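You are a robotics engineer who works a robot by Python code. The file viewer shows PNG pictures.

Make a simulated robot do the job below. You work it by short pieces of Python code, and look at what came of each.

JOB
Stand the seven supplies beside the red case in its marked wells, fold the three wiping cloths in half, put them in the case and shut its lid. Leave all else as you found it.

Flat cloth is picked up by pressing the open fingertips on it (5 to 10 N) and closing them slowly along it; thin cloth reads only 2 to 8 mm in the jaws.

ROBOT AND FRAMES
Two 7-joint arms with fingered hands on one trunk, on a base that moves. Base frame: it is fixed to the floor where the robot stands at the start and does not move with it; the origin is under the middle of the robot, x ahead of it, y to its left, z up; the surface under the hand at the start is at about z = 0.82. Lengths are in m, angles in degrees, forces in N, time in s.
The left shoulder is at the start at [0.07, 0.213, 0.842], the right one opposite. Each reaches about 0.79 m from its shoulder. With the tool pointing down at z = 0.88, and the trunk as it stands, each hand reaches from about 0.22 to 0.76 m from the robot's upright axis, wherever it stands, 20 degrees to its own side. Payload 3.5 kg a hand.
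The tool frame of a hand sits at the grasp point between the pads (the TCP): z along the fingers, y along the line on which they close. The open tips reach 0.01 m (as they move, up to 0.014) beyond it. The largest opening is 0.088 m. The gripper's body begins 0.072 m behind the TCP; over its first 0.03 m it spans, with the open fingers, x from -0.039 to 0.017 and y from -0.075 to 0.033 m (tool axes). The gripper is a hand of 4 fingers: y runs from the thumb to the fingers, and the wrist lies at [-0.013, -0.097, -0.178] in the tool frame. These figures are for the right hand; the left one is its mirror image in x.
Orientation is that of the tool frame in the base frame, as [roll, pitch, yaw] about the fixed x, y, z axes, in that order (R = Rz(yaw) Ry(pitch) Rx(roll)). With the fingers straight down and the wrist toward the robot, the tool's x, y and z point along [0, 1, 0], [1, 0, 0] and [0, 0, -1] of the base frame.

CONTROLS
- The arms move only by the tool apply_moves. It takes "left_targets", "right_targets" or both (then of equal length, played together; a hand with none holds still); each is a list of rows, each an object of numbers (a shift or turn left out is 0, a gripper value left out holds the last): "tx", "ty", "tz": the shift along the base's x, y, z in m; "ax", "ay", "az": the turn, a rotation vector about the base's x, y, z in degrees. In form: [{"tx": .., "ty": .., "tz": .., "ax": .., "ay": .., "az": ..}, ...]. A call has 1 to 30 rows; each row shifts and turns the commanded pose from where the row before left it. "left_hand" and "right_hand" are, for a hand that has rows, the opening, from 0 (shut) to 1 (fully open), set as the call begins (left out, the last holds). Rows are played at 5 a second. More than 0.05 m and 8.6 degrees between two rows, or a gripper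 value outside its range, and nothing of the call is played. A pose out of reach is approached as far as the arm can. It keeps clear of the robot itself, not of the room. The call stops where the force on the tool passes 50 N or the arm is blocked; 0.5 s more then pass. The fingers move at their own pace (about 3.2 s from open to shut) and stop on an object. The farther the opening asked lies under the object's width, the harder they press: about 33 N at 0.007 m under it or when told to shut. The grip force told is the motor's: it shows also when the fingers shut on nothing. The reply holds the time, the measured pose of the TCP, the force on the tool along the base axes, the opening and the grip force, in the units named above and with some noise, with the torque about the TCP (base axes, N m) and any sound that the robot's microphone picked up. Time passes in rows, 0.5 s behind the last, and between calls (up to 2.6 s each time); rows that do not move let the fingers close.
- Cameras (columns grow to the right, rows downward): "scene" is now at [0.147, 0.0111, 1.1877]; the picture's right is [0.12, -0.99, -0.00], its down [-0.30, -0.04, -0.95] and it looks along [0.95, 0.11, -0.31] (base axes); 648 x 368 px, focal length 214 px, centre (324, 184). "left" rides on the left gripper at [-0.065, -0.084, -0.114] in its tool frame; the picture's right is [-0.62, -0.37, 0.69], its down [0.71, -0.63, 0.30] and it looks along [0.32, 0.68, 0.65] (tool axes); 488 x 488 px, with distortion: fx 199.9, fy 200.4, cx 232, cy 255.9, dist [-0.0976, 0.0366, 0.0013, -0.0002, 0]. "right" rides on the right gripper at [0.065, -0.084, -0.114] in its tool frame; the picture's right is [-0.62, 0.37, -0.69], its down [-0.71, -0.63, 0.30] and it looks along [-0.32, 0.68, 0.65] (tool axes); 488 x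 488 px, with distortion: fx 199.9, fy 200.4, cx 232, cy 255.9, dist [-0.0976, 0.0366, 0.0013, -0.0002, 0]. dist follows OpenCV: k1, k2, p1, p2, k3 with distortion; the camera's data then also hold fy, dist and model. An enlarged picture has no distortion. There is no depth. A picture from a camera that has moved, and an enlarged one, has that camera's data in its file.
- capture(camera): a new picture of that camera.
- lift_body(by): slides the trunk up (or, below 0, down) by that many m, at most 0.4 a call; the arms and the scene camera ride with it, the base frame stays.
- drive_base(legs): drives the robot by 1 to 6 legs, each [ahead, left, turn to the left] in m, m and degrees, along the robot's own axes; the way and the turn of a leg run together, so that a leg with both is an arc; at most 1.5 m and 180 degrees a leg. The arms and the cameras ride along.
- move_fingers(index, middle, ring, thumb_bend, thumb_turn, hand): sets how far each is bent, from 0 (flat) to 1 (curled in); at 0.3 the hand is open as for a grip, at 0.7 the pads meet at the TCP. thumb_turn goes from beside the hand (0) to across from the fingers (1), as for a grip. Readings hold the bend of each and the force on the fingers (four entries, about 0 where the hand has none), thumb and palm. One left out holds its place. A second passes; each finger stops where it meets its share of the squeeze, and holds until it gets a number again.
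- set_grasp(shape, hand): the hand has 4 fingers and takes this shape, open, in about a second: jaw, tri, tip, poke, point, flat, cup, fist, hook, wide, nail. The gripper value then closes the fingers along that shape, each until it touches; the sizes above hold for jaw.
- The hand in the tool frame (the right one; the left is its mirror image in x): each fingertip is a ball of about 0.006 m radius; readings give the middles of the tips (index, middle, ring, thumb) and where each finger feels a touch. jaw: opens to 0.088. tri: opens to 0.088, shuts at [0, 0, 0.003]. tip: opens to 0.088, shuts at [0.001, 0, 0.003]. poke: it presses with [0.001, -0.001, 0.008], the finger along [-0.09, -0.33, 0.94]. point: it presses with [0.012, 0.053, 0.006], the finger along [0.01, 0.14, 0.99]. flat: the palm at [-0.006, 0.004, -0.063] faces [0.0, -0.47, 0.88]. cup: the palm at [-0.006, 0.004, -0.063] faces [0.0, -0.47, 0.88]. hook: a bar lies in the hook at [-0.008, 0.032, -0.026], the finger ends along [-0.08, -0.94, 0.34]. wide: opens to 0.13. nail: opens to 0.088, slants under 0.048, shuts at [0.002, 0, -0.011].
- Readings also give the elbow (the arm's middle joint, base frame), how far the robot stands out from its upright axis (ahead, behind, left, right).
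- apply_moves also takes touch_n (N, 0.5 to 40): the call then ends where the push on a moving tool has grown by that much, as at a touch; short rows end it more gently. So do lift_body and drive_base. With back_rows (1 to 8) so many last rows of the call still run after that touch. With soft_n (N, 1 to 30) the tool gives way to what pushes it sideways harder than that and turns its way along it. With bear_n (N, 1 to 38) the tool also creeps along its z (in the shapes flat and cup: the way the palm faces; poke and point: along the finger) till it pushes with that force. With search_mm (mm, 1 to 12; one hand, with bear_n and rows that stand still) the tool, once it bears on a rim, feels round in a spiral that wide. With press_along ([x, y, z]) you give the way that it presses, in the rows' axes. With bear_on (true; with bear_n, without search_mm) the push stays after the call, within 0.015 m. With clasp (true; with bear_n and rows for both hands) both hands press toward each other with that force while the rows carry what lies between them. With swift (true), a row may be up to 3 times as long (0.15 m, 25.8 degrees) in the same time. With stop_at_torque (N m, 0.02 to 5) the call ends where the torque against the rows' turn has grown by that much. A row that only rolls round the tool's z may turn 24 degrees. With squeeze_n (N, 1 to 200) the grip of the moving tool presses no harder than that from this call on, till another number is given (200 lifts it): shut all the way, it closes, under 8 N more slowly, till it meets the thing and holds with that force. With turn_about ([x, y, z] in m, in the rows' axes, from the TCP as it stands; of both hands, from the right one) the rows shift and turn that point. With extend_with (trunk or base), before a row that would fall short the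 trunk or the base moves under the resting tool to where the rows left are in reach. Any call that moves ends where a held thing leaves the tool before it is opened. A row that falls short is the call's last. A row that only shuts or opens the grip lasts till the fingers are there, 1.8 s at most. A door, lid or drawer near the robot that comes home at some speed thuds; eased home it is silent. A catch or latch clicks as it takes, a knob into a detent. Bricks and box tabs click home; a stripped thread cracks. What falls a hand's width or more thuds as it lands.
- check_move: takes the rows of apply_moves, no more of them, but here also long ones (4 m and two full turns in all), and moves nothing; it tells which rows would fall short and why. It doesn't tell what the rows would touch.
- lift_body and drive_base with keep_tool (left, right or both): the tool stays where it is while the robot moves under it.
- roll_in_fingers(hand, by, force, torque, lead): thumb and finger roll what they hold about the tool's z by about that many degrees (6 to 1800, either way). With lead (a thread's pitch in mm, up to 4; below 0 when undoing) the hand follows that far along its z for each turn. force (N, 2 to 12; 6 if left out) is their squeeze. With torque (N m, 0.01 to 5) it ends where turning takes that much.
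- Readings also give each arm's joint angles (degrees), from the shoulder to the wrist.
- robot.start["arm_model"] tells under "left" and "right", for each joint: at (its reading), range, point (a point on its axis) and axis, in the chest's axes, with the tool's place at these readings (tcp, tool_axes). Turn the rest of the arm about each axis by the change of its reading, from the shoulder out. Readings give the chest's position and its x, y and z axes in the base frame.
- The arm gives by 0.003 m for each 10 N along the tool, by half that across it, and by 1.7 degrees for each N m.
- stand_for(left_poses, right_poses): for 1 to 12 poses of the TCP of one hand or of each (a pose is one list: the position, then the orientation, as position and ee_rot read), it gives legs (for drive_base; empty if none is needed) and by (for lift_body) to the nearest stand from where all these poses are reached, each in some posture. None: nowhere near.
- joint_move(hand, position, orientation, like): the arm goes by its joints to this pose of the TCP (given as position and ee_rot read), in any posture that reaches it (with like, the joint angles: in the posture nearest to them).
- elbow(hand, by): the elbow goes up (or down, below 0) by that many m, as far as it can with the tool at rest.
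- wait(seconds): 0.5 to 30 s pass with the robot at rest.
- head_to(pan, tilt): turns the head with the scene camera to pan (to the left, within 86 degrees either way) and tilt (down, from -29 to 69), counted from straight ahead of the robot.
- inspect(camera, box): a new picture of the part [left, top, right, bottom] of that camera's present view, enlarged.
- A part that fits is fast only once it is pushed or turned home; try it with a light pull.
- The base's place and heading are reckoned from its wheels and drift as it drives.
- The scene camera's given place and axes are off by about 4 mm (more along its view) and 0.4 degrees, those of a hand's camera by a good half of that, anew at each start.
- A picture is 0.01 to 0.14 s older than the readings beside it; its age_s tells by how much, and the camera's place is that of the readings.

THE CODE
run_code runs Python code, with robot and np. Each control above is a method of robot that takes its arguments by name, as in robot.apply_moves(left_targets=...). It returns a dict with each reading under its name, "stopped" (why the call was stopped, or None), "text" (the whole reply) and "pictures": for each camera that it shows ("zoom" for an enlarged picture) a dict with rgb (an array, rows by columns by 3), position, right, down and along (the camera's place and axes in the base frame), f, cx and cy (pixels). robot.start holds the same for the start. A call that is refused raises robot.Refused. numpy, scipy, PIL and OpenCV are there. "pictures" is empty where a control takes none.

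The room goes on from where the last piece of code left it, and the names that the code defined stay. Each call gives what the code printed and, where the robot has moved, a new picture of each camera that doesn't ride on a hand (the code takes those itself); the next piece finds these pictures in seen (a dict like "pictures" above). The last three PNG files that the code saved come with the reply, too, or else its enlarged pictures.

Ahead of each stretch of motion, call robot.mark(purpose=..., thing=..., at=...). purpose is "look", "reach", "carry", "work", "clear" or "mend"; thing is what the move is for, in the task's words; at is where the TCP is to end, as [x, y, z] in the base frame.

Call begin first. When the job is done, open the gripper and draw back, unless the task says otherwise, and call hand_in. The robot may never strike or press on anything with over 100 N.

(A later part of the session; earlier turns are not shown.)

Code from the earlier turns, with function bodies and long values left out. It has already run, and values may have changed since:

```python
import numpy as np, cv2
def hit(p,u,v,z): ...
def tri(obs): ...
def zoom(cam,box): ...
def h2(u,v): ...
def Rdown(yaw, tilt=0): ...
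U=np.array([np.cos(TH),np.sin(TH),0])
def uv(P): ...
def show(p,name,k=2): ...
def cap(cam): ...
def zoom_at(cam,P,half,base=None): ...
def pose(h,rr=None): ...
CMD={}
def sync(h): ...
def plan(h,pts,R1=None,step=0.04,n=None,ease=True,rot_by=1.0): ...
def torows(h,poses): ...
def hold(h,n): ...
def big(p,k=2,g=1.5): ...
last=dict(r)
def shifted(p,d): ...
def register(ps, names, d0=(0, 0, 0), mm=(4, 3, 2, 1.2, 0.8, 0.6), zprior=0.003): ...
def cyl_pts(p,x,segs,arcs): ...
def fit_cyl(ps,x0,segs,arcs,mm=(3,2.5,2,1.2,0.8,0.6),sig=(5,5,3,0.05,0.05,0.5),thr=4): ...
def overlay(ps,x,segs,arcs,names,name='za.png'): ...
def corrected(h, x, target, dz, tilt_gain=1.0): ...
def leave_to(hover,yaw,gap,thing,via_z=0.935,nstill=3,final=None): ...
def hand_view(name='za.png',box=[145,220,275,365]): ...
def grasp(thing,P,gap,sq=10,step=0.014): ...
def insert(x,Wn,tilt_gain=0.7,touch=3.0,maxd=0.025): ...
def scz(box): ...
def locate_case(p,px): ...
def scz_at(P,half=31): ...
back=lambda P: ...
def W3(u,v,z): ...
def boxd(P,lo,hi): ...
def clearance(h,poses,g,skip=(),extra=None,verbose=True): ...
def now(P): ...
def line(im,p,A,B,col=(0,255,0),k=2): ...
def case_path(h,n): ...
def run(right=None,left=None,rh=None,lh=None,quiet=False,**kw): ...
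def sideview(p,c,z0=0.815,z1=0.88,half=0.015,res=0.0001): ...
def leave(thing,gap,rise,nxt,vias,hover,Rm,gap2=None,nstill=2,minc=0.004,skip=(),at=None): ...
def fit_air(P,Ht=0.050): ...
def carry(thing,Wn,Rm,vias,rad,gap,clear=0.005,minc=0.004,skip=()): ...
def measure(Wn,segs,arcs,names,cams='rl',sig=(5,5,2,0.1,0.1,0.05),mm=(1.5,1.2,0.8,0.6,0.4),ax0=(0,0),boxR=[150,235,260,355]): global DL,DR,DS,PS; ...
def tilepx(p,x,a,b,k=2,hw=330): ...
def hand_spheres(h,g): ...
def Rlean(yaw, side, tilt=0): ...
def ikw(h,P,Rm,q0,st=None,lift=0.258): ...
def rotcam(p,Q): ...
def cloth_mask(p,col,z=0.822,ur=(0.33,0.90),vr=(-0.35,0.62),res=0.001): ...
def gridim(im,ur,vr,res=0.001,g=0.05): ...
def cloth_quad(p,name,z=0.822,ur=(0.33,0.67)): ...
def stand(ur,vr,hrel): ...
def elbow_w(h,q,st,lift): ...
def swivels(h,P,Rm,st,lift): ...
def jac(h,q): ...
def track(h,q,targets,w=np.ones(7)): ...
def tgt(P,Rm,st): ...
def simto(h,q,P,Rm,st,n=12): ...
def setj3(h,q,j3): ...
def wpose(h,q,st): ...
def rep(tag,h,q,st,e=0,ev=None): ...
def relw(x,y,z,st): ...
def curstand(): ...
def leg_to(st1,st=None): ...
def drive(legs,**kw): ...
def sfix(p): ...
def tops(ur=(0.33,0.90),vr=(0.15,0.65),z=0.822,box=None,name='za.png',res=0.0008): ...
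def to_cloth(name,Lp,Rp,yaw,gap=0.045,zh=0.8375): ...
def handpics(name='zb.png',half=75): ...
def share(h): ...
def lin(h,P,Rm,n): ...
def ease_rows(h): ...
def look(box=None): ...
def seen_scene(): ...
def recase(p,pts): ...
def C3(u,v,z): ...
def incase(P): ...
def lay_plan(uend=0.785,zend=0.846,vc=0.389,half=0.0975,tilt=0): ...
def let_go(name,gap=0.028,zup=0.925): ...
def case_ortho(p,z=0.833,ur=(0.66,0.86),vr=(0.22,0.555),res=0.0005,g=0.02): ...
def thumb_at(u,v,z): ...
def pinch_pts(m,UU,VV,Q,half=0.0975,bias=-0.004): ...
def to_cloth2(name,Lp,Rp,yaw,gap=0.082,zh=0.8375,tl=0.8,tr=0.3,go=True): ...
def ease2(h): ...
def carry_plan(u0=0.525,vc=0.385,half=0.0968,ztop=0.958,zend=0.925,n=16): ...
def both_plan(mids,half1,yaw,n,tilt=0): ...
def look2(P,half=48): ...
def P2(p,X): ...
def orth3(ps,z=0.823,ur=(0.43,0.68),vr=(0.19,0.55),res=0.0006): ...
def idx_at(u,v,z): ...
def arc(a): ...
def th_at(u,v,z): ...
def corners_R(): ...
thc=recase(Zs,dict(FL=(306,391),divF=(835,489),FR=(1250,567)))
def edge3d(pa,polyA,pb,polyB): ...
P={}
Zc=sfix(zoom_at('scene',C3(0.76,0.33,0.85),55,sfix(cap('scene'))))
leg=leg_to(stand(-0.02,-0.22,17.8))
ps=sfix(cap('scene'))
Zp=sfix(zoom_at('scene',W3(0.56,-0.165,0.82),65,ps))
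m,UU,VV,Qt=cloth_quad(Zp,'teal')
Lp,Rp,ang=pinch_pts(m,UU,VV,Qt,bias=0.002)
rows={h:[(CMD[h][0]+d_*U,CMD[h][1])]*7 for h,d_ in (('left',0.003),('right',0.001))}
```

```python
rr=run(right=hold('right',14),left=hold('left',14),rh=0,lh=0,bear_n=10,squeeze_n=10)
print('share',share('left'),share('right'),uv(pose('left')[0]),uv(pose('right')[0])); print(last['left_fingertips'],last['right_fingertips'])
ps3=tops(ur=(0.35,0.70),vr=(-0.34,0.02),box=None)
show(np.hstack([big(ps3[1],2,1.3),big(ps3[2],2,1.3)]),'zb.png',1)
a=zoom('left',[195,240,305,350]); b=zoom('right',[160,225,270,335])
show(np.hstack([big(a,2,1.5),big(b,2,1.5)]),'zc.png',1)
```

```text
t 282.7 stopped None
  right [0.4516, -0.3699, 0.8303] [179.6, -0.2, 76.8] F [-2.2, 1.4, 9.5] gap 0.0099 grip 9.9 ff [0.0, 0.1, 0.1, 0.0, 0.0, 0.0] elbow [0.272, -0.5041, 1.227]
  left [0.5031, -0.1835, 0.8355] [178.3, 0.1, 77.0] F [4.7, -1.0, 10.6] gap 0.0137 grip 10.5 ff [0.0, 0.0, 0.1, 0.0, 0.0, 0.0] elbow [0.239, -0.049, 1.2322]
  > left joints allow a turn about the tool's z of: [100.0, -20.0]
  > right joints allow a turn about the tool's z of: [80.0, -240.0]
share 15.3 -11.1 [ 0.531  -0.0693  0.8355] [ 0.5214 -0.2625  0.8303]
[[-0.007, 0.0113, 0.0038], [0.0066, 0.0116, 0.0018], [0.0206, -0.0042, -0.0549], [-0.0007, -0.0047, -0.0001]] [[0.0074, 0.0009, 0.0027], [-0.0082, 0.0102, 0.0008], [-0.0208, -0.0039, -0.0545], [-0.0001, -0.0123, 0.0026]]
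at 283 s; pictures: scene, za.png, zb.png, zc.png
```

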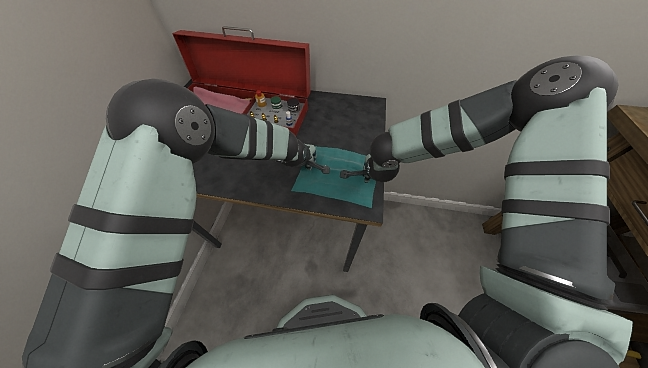

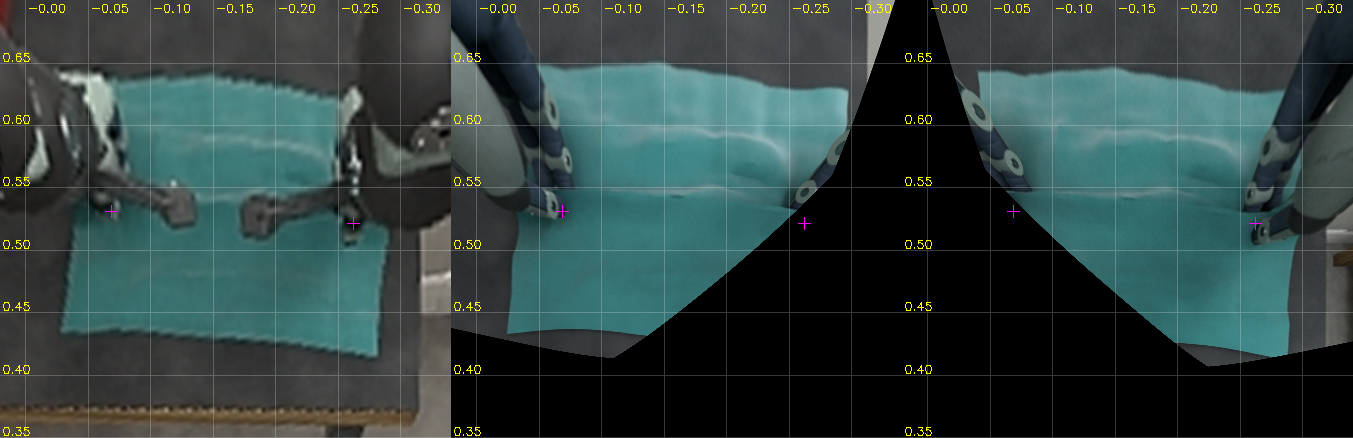

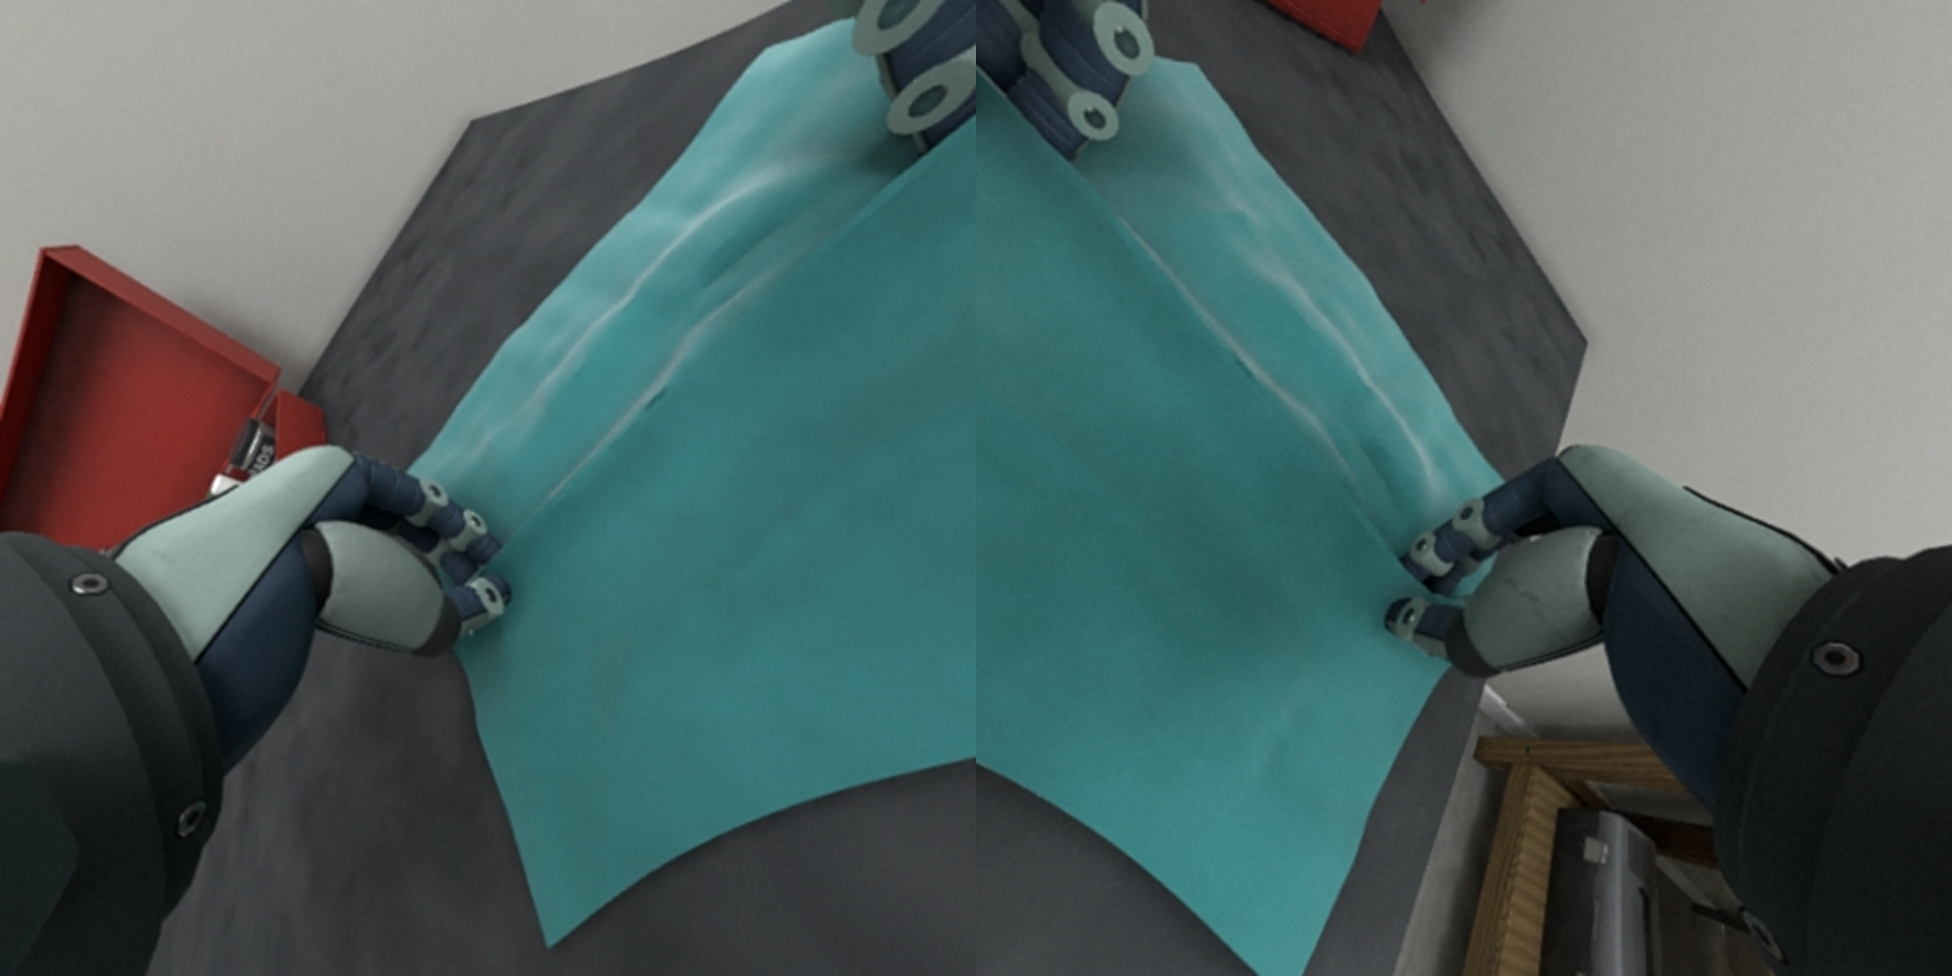

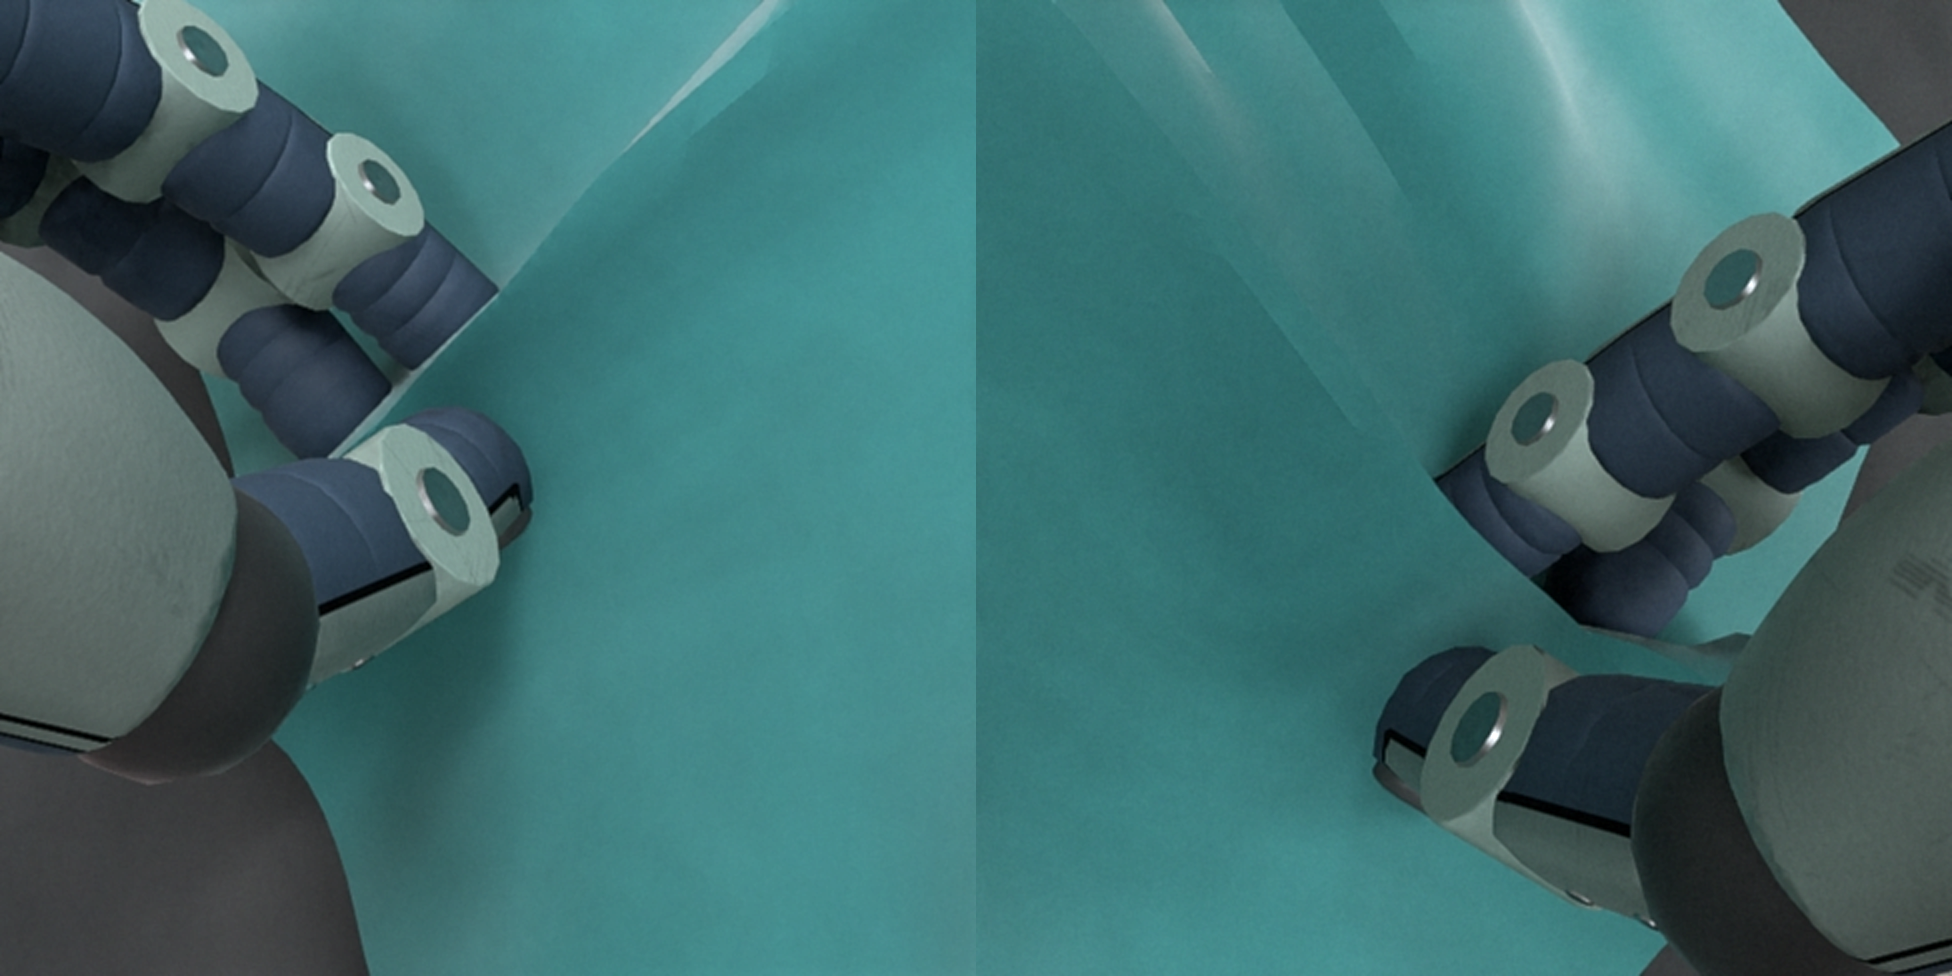

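```python
robot.mark(purpose='work',thing='teal wiping cloth',at=list(CMD['right'][0]*[1,1,0]+[0,0,0.955]))
rr=run(right=ease2('right'),left=ease2('left'))
sync('left'); sync('right')
Zs,Lc,Rc=look2(W3(0.52,-0.165,0.84),45)
```

```text
WARNING right off by 4.7 mm
WARNING left off by 8.9 mm
t 285.4 stopped None
  right [0.4521, -0.3716, 0.866] [179.6, -0.1, 76.7] F [0.7, 1.9, 0.1] gap 0.0041 grip 10.0 ff [0.0, 0.0, 0.0, 0.0, 0.1, 0.0] elbow [0.256, -0.5109, 1.251]
  left [0.4984, -0.1836, 0.868] [179.3, -0.1, 76.7] F [-0.6, -1.9, -0.1] gap 0.0068 grip 9.7 ff [0.0, 0.0, 0.0, 0.0, 0.0, 0.1] elbow [0.2299, -0.0351, 1.254]
  > left joints allow a turn about the tool's z of: [100.0, -30.0]
  > right joints allow a turn about the tool's z of: [80.0, -240.0]
at 286 s; pictures: scene, za.png, zb.png
```

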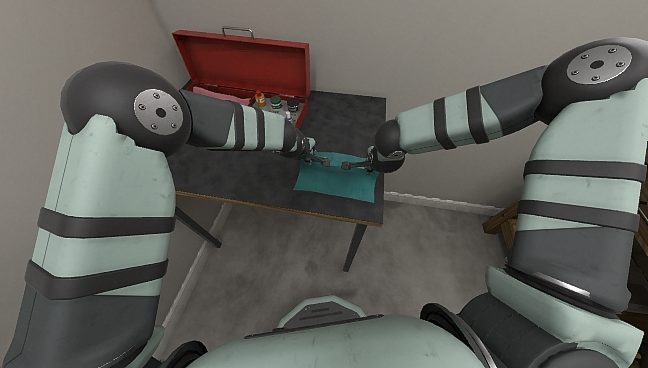

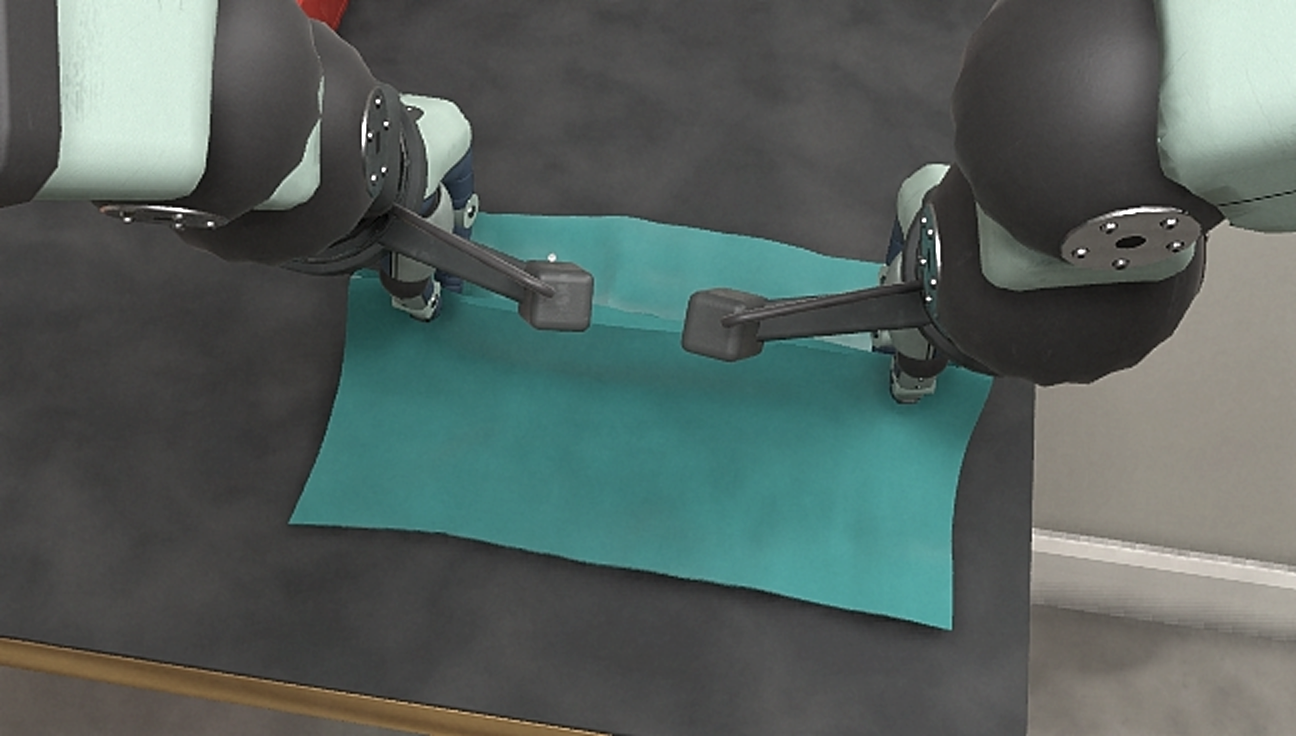

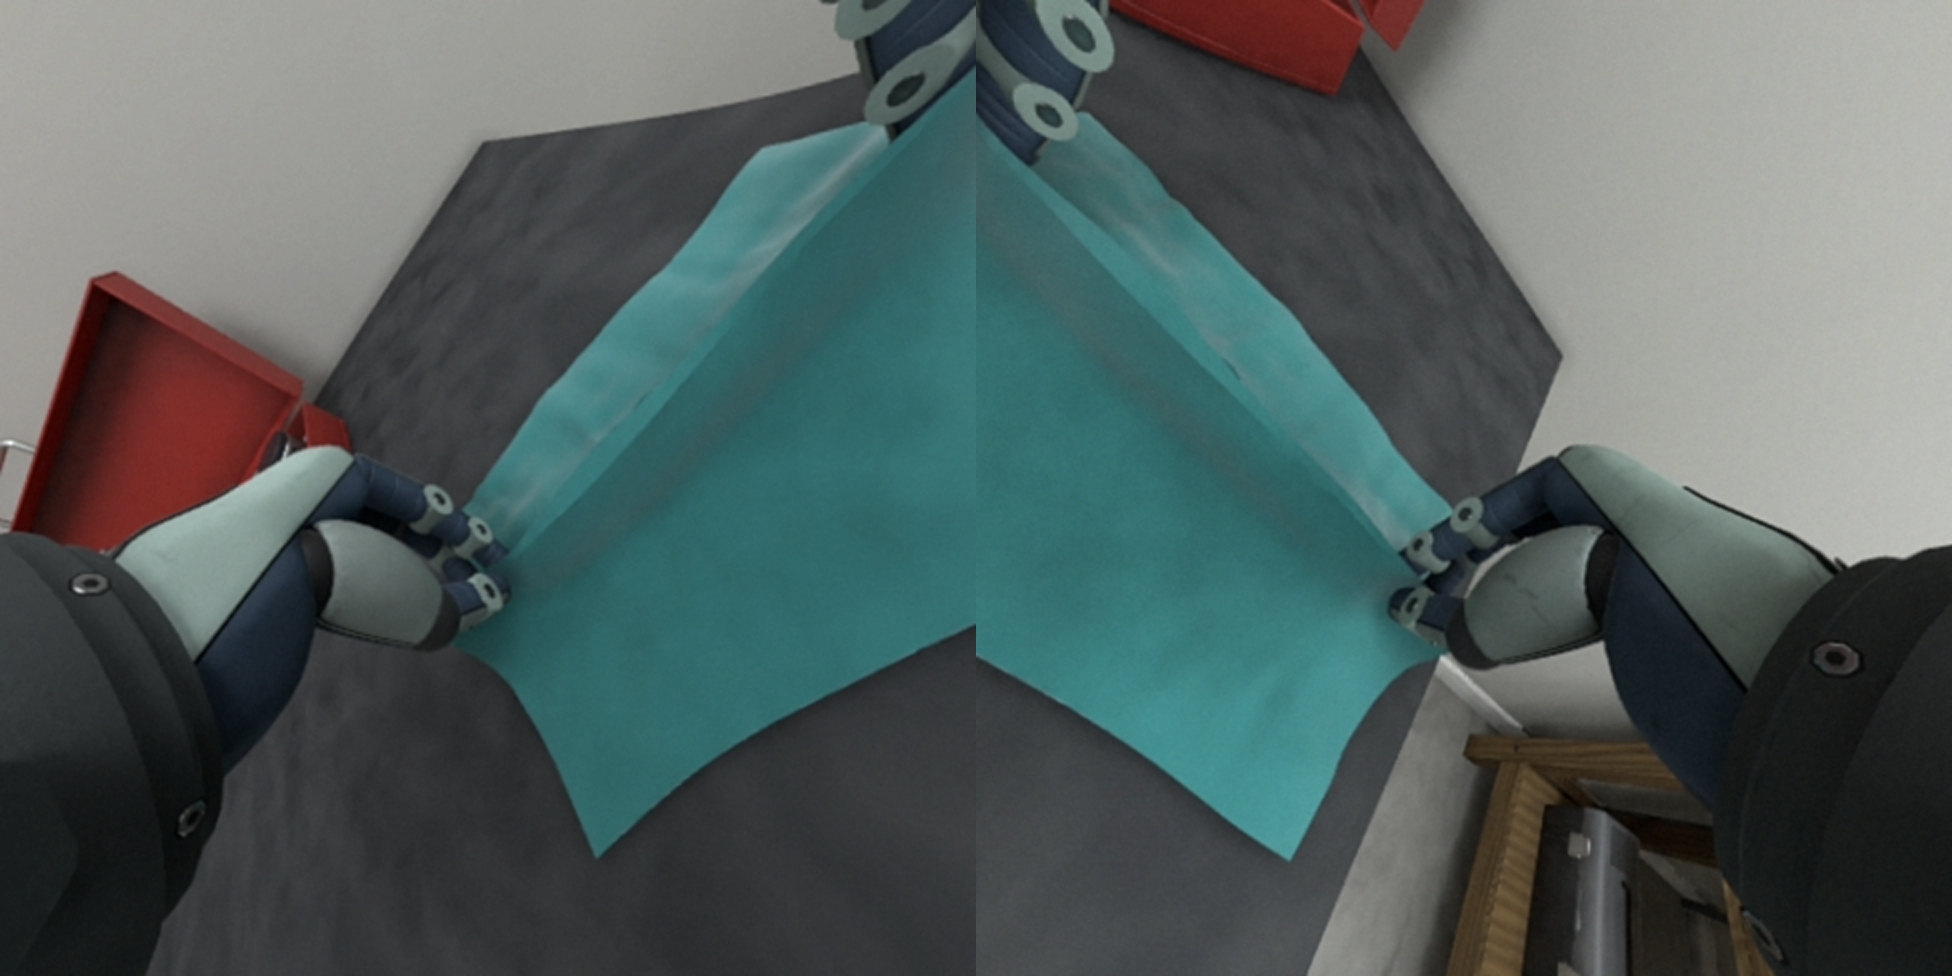

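```python
st=curstand(); st1=stand(-0.021,0.080,17.8); shf=np.array([st1[0]-st[0],st1[1]-st[1],0]); print(uv(shf))
c=uv((CMD['left'][0]+CMD['right'][0])/2); e=uv(C3(0.559,0.385,0)-shf); print(c,e); ztop=0.956
Pc=both_plan([W3(c[0],c[1]+0.004,0.915),W3(c[0]+0.003,c[1]+0.04,ztop-0.004),W3((c[0]+e[0])/2,(c[1]+e[1])/2,ztop),W3(e[0],e[1],ztop)],0.0957,thc,15)
print([round(float(np.linalg.norm(a[0]-b[0])),4) for a,b in zip(Pc['left'],Pc['right'])])
for h in Pc: clearance(h,Pc[h],0.0)
t=robot.check_move(right_targets=torows('right',Pc['right']),left_targets=torows('left',Pc['left']))['text']; print(t[:30])
assert 'every row is in reach' in t
robot.mark(purpose='carry',thing='teal wiping cloth',at=list(C3(0.559,0.289,ztop)))
rr=run(right=Pc['right'],left=Pc['left'])
ev=uv(np.array(rr['left_elbow'])+shf)[1]; print('left elbow v after the drive',ev)
assert ev<0.5 and rr['stopped'] is None
drive([leg_to(st1)])
print(incase(CMD['left'][0]),incase(CMD['right'][0]))
Zs,Lc,Rc=look2(C3(0.60,0.36,0.88),55)
```

```text
[0.0001 0.3051 0.    ]
[ 0.5244 -0.1672  0.867 ] [0.5634 0.0726 0.    ]
[0.1936, 0.1935, 0.1933, 0.1931, 0.193, 0.1928, 0.1926, 0.1924, 0.1922, 0.192, 0.1918, 0.1916, 0.1915, 0.1914, 0.1914]
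left clearance mm (row): {}
right clearance mm (row): {}
every row is in reach
left fin
t 289.7 stopped None
  right [0.5399, -0.1437, 0.9555] [-179.9, 0.1, 73.9] F [0.2, 0.8, 0.1] gap 0.0041 grip 10.3 ff [0.1, 0.0, 0.1, 0.0, 0.0, 0.0] elbow [0.2499, -0.2899, 1.2299]
  left [0.5937, 0.0398, 0.9551] [-180.0, 0.2, 74.1] F [-0.4, -1.0, -0.3] gap 0.0065 grip 9.5 ff [0.0, 0.0, 0.1, 0.0, 0.0, 0.0] elbow [0.2248, 0.0839, 1.245]
  > left joints allow a turn about the tool's z of: [40.0, -50.0]
  > right joints allow a turn about the tool's z of: [0.0, -120.0]
left elbow v after the drive 0.4360171615115955
t 293.5 stopped None
  left [0.6601, 0.3317, 0.9547] [-180.0, 0.3, 73.6] F [-0.5, -1.5, 0.1] gap 0.0065 grip 10.4 ff [0.0, 0.0, 0.0, 0.1, 0.0, 0.1] elbow [0.292, 0.377, 1.2452]
  right [0.6049, 0.1482, 0.9554] [-179.9, 0.2, 73.5] F [0.3, 0.7, 0.2] gap 0.0041 grip 9.6 ff [0.0, 0.0, 0.1, 0.0, 0.0, 0.1] elbow [0.3239, -0.0031, 1.2189]
 stand uv [-0.0219  0.081 ] 17.5 [-0.006, 0.0795, 4.9] left elbow [0.2027 0.4316 1.2452]
[0.5618 0.4753 0.9547] [0.5597 0.2837 0.9554]
at 294 s; pictures: scene, za.png, zb.png
```

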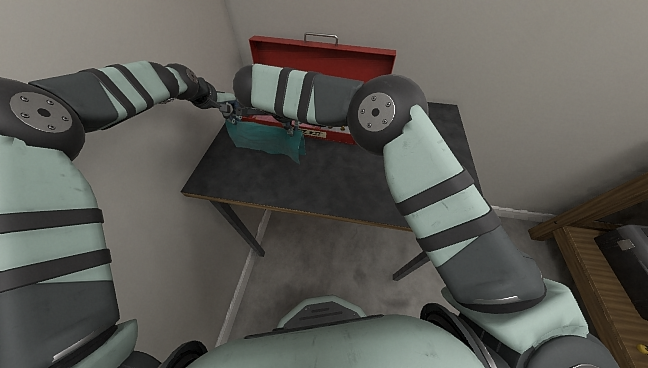

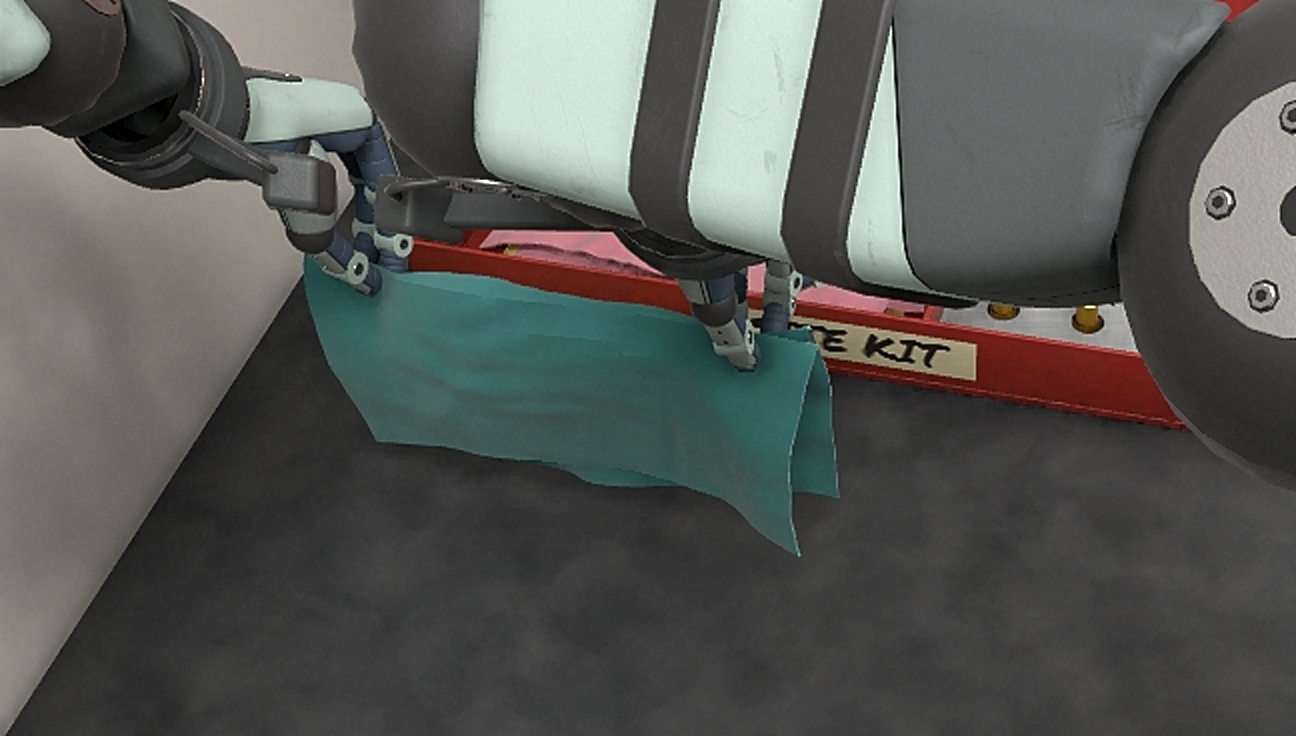

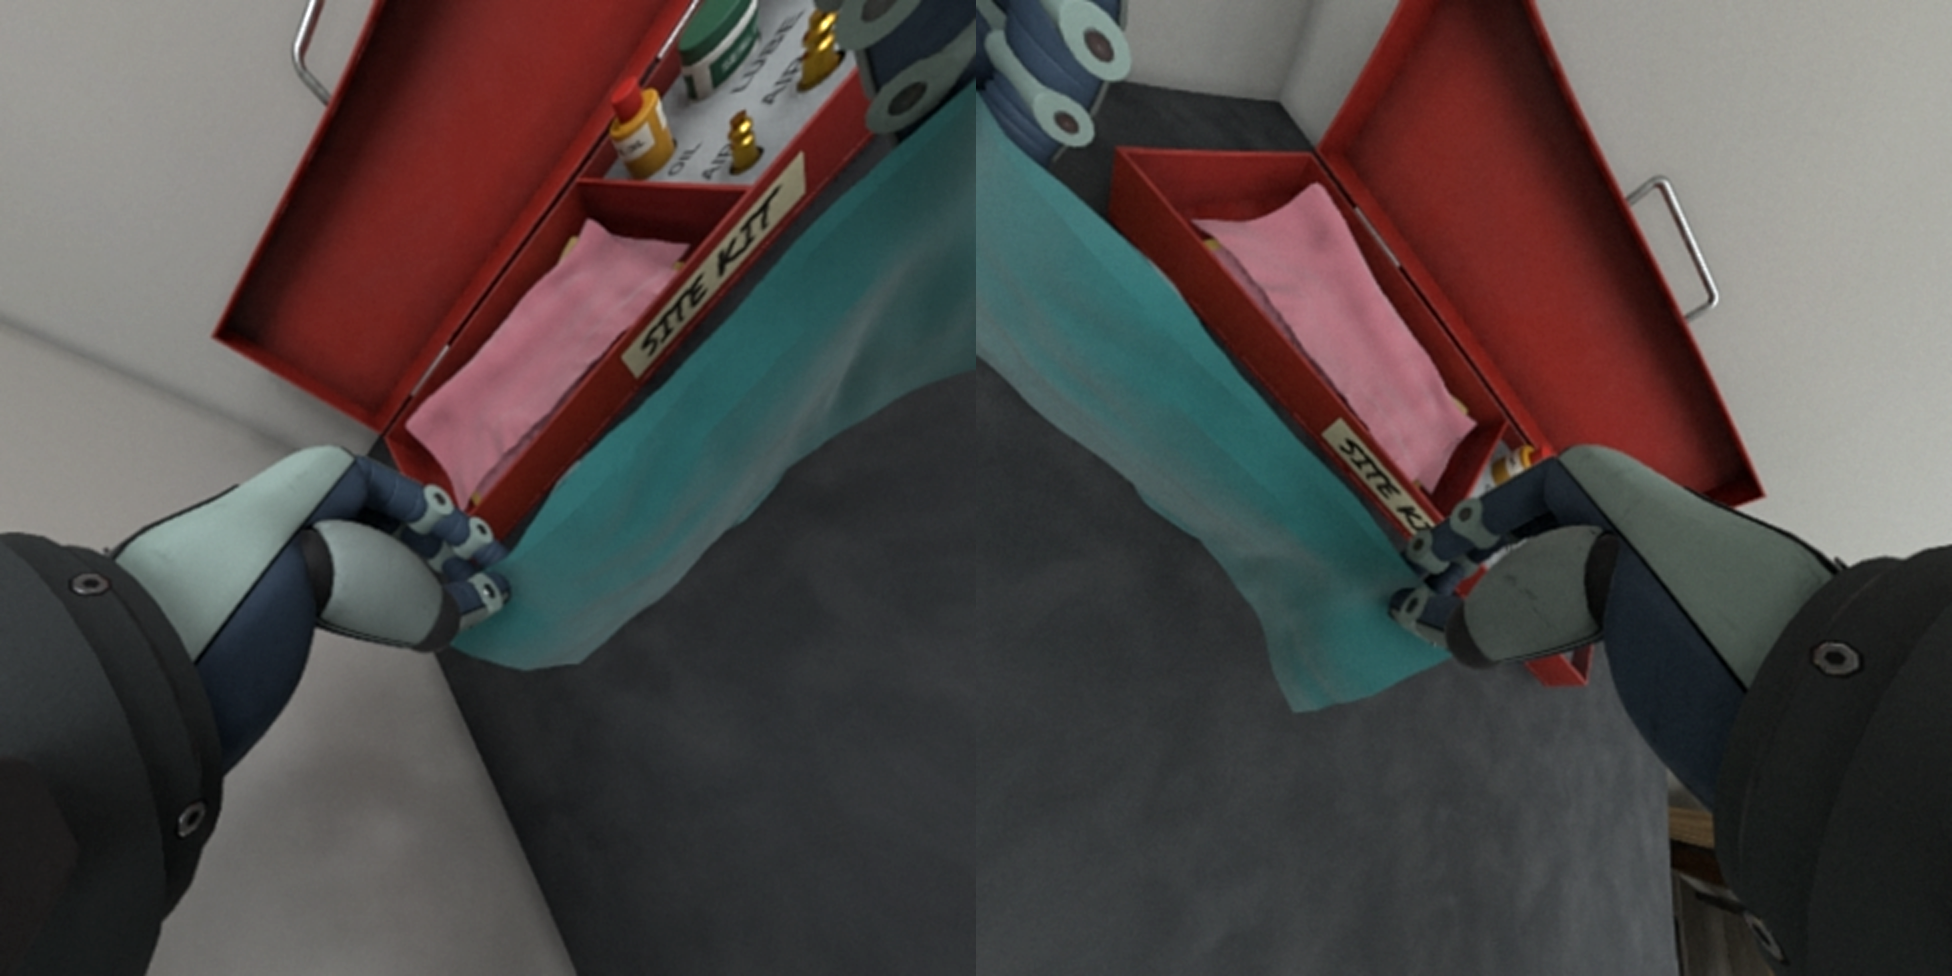

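```python
for k,o in dict(BL=[(Lc,*h2(385,437)),(Rc,*h2(1311-976,154))],divB=[(Lc,*h2(580,180)),(Rc,*h2(1503-976,421))]).items():
    X,r_=tri(o); print(k,incase(X),r_)
print('FL',incase(hit(Rc,*h2(1117-976,149),0.872)),'BL',incase(hit(Rc,*h2(1311-976,154),0.872)),'divB',incase(hit(Rc,*h2(1503-976,421),0.872)),'| left cam BL',incase(hit(Lc,*h2(385,437),0.872)),'divB',incase(hit(Lc,*h2(580,180),0.872)))
print('scene divF',incase(hit(Zs,*h2(928,320),0.872)))
ps=sfix(cap('scene')); Zq=sfix(zoom_at('scene',C3(0.67,0.13,0.86),25,ps)); show(big(Zq,2,1.3),'za.png',1)
```

```text
BL [0.9267 0.5679 0.8358] [0.0007, 0.0007]
divB [0.8867 0.2266 0.8515] [0.0009, 0.0009]
FL [0.6803 0.5345 0.872 ] BL [0.8588 0.5347 0.872 ] divB [0.8468 0.2384 0.872 ] | left cam BL [0.8559 0.5432 0.872 ] divB [0.85   0.2433 0.872 ]
scene divF [0.6766 0.2364 0.872 ]
at 294 s; pictures: za.png
```

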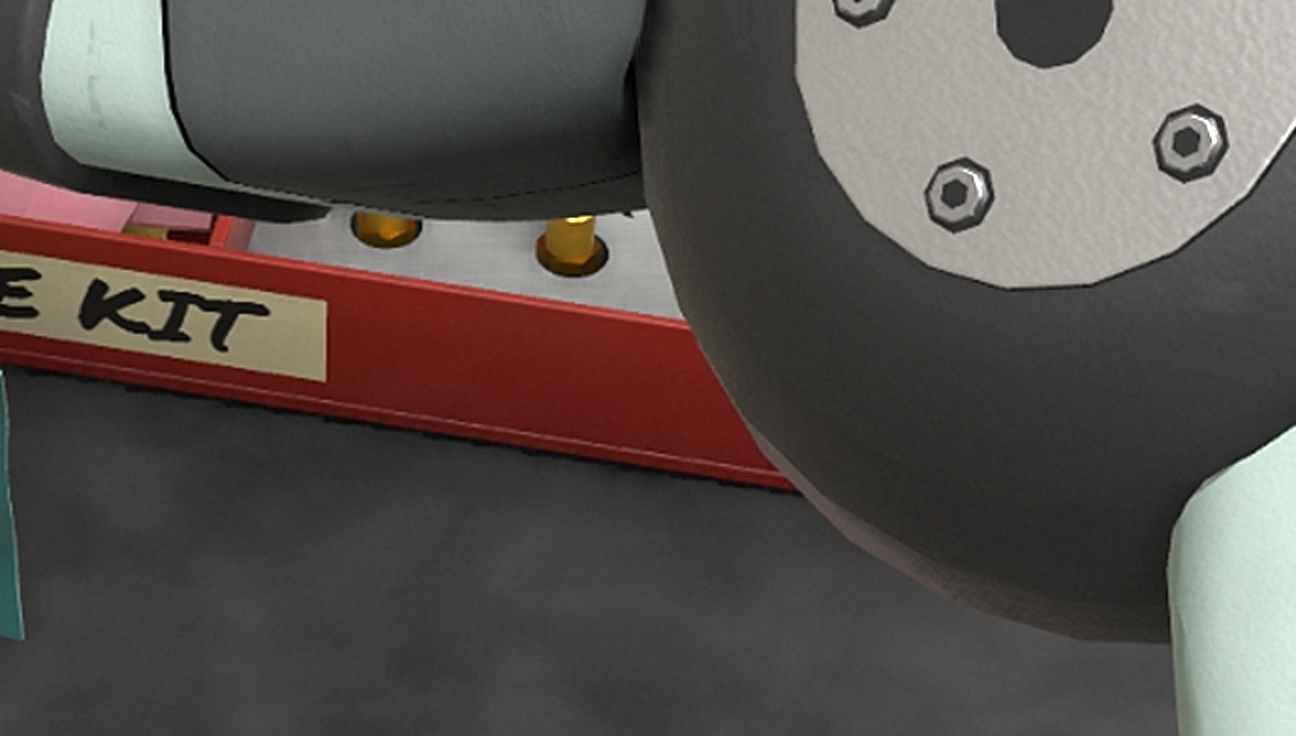

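```python
Pd=both_plan([C3(0.565,0.383,0.92)],0.0955,thc,4)
robot.mark(purpose='carry',thing='teal wiping cloth',at=list(C3(0.75,0.288,0.92)))
rr=run(right=Pd['right'],left=Pd['left'],quiet=True)
st=curstand(); dv=C3(0.750,0.383,0)-C3(0.565,0.383,0); leg=leg_to((st[0]+dv[0],st[1]+dv[1],st[2])); print(leg)
drive([leg])
print(incase(CMD['left'][0]),incase(CMD['right'][0]))
Zs,Lc,Rc=look2(C3(0.73,0.36,0.87),62)
```

```text
[0.17268717951680634, -0.0663636800556626, 0.0]
t 302.3 stopped None
  left [0.8407, 0.2809, 0.9205] [-180.0, 0.2, 73.6] F [-0.3, -0.5, -0.4] gap 0.0065 grip 10.1 ff [0.0, 0.0, 0.1, 0.1, 0.1, 0.0] elbow [0.4788, 0.326, 1.2261]
  right [0.7872, 0.0975, 0.9202] [-180.0, 0.0, 74.0] F [0.1, 0.6, 0.1] gap 0.0041 grip 9.7 ff [0.1, 0.0, 0.0, 0.0, 0.0, 0.0] elbow [0.508, -0.0529, 1.199]
 stand uv [0.1618 0.0683] 17.4 [0.1701, 0.0348, 4.8] left elbow [0.3962 0.4226 1.2261]
[0.7494 0.4767 0.9205] [0.7489 0.2856 0.9202]
at 302 s; pictures: scene, za.png, zb.png
```

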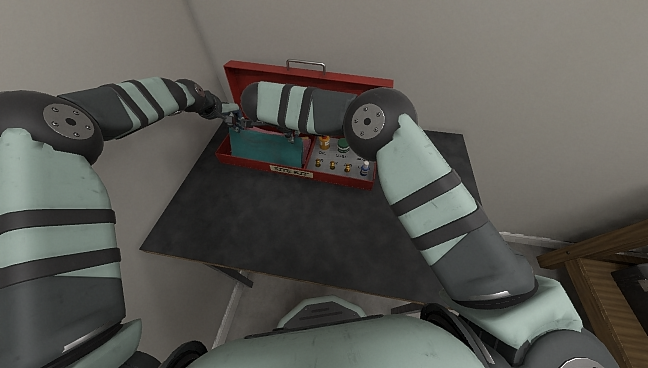

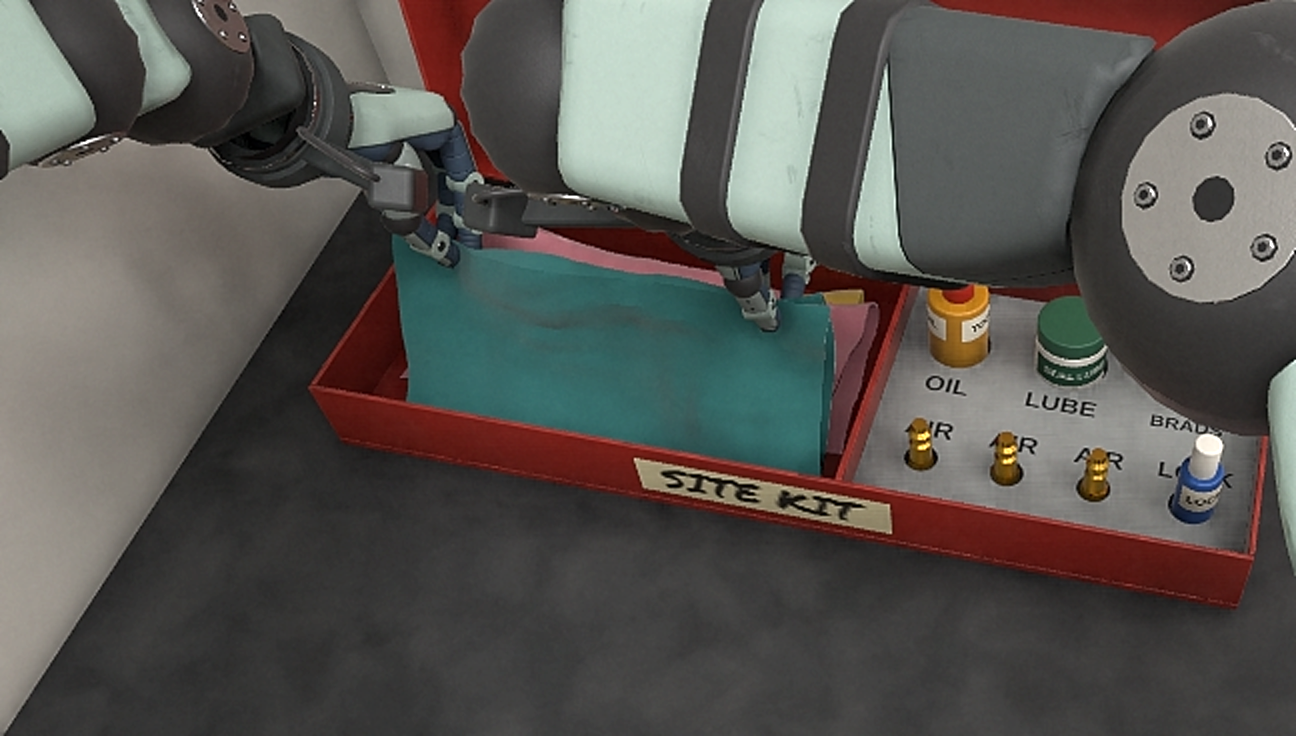

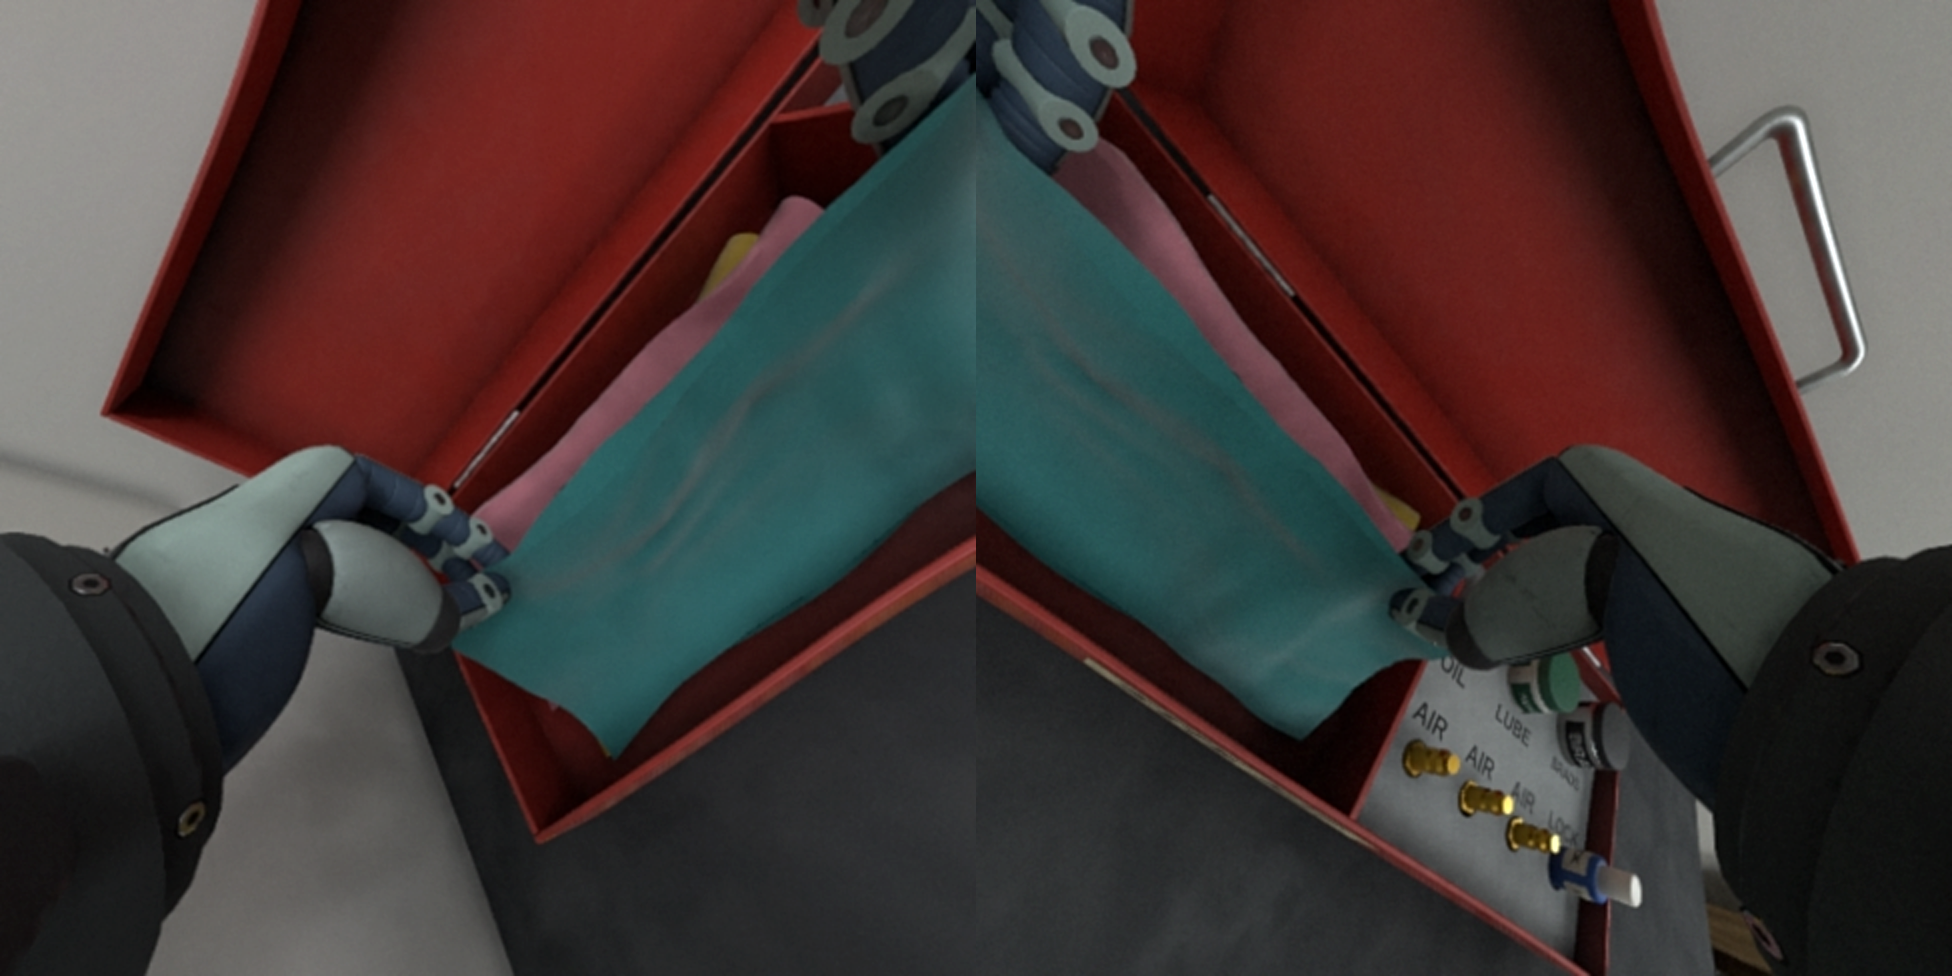

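```python
thc=recase(Zs,dict(FL=(309,386),divF=(837,481),FR=(1255,557)))
print('TL',incase(hit(Lc,*h2(617,757),0.842)),'TR',incase(hit(Rc,*h2(1303-976,741),0.842)))
c=incase((CMD['left'][0]+CMD['right'][0])/2); print(c)
vc=0.385
Pl=both_plan([C3(c[0]+0.025,vc,0.906),C3(0.791,vc,0.885),C3(0.799,vc,0.864)],0.0955,thc,8,tilt=4)
cl=min(clearance(h,Pl[h],0.028,skip=('table',)) for h in Pl)
t=robot.check_move(right_targets=torows('right',Pl['right']),left_targets=torows('left',Pl['left']))['text']; print(t[:250])
assert 'every row is in reach' in t and cl>0.004
robot.mark(purpose='carry',thing='teal wiping cloth',at=list(Pl['right'][-1][0]))
rr=run(right=Pl['right'],left=Pl['left'])
Zs,Lc,Rc=look2(C3(0.75,0.37,0.85),50)
show(orth3([Zs,Lc,Rc],z=0.845,ur=(0.66,0.86),vr=(0.22,0.56)),'zc.png',1)
```

```text
case turn -3.72 res [[-0.7, 1.2], [2.3, -0.9], [-1.6, -0.3]] compartment centre [0.7677 0.3674 0.    ]
TL [0.6844 0.5046 0.842 ] TR [0.6951 0.2589 0.842 ]
[0.7457 0.3828 0.9204]
left clearance mm (row): {'lid': (9, 7), 'backw': (9, 7)}
right clearance mm (row): {'lid': (9, 7), 'backw': (9, 7), 'div': (26, 7)}
every row is in reach
left fingertips at the last pose, as now bent (base frame): [[0.897, 0.258, 0.861], [0.903, 0.272, 0.864], [0.891, 0.29, 0.919], [0.888, 0.268, 0.863]]
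right fingertips at the last pose, as now bent (base frame): [[0.842, 0.093,
t 305.0 stopped None
  right [0.838, 0.0845, 0.8644] [176.0, 0.0, 73.8] F [0.2, 0.2, 0.3] gap 0.0041 grip 10.4 ff [0.0, 0.1, 0.0, 0.0, 0.1, 0.1] elbow [0.515, -0.0331, 1.1351]
  left [0.8921, 0.2678, 0.8641] [176.2, -0.1, 73.8] F [0.0, -0.2, 0.5] gap 0.0065 grip 10.7 ff [0.0, 0.0, 0.0, 0.0, 0.0, 0.1] elbow [0.5108, 0.306, 1.143]
  > left joints allow a turn about the tool's z of: [10.0, -50.0]
  > right joints allow a turn about the tool's z of: [0.0, -90.0]
at 305 s; pictures: scene, za.png, zb.png, zc.png
```

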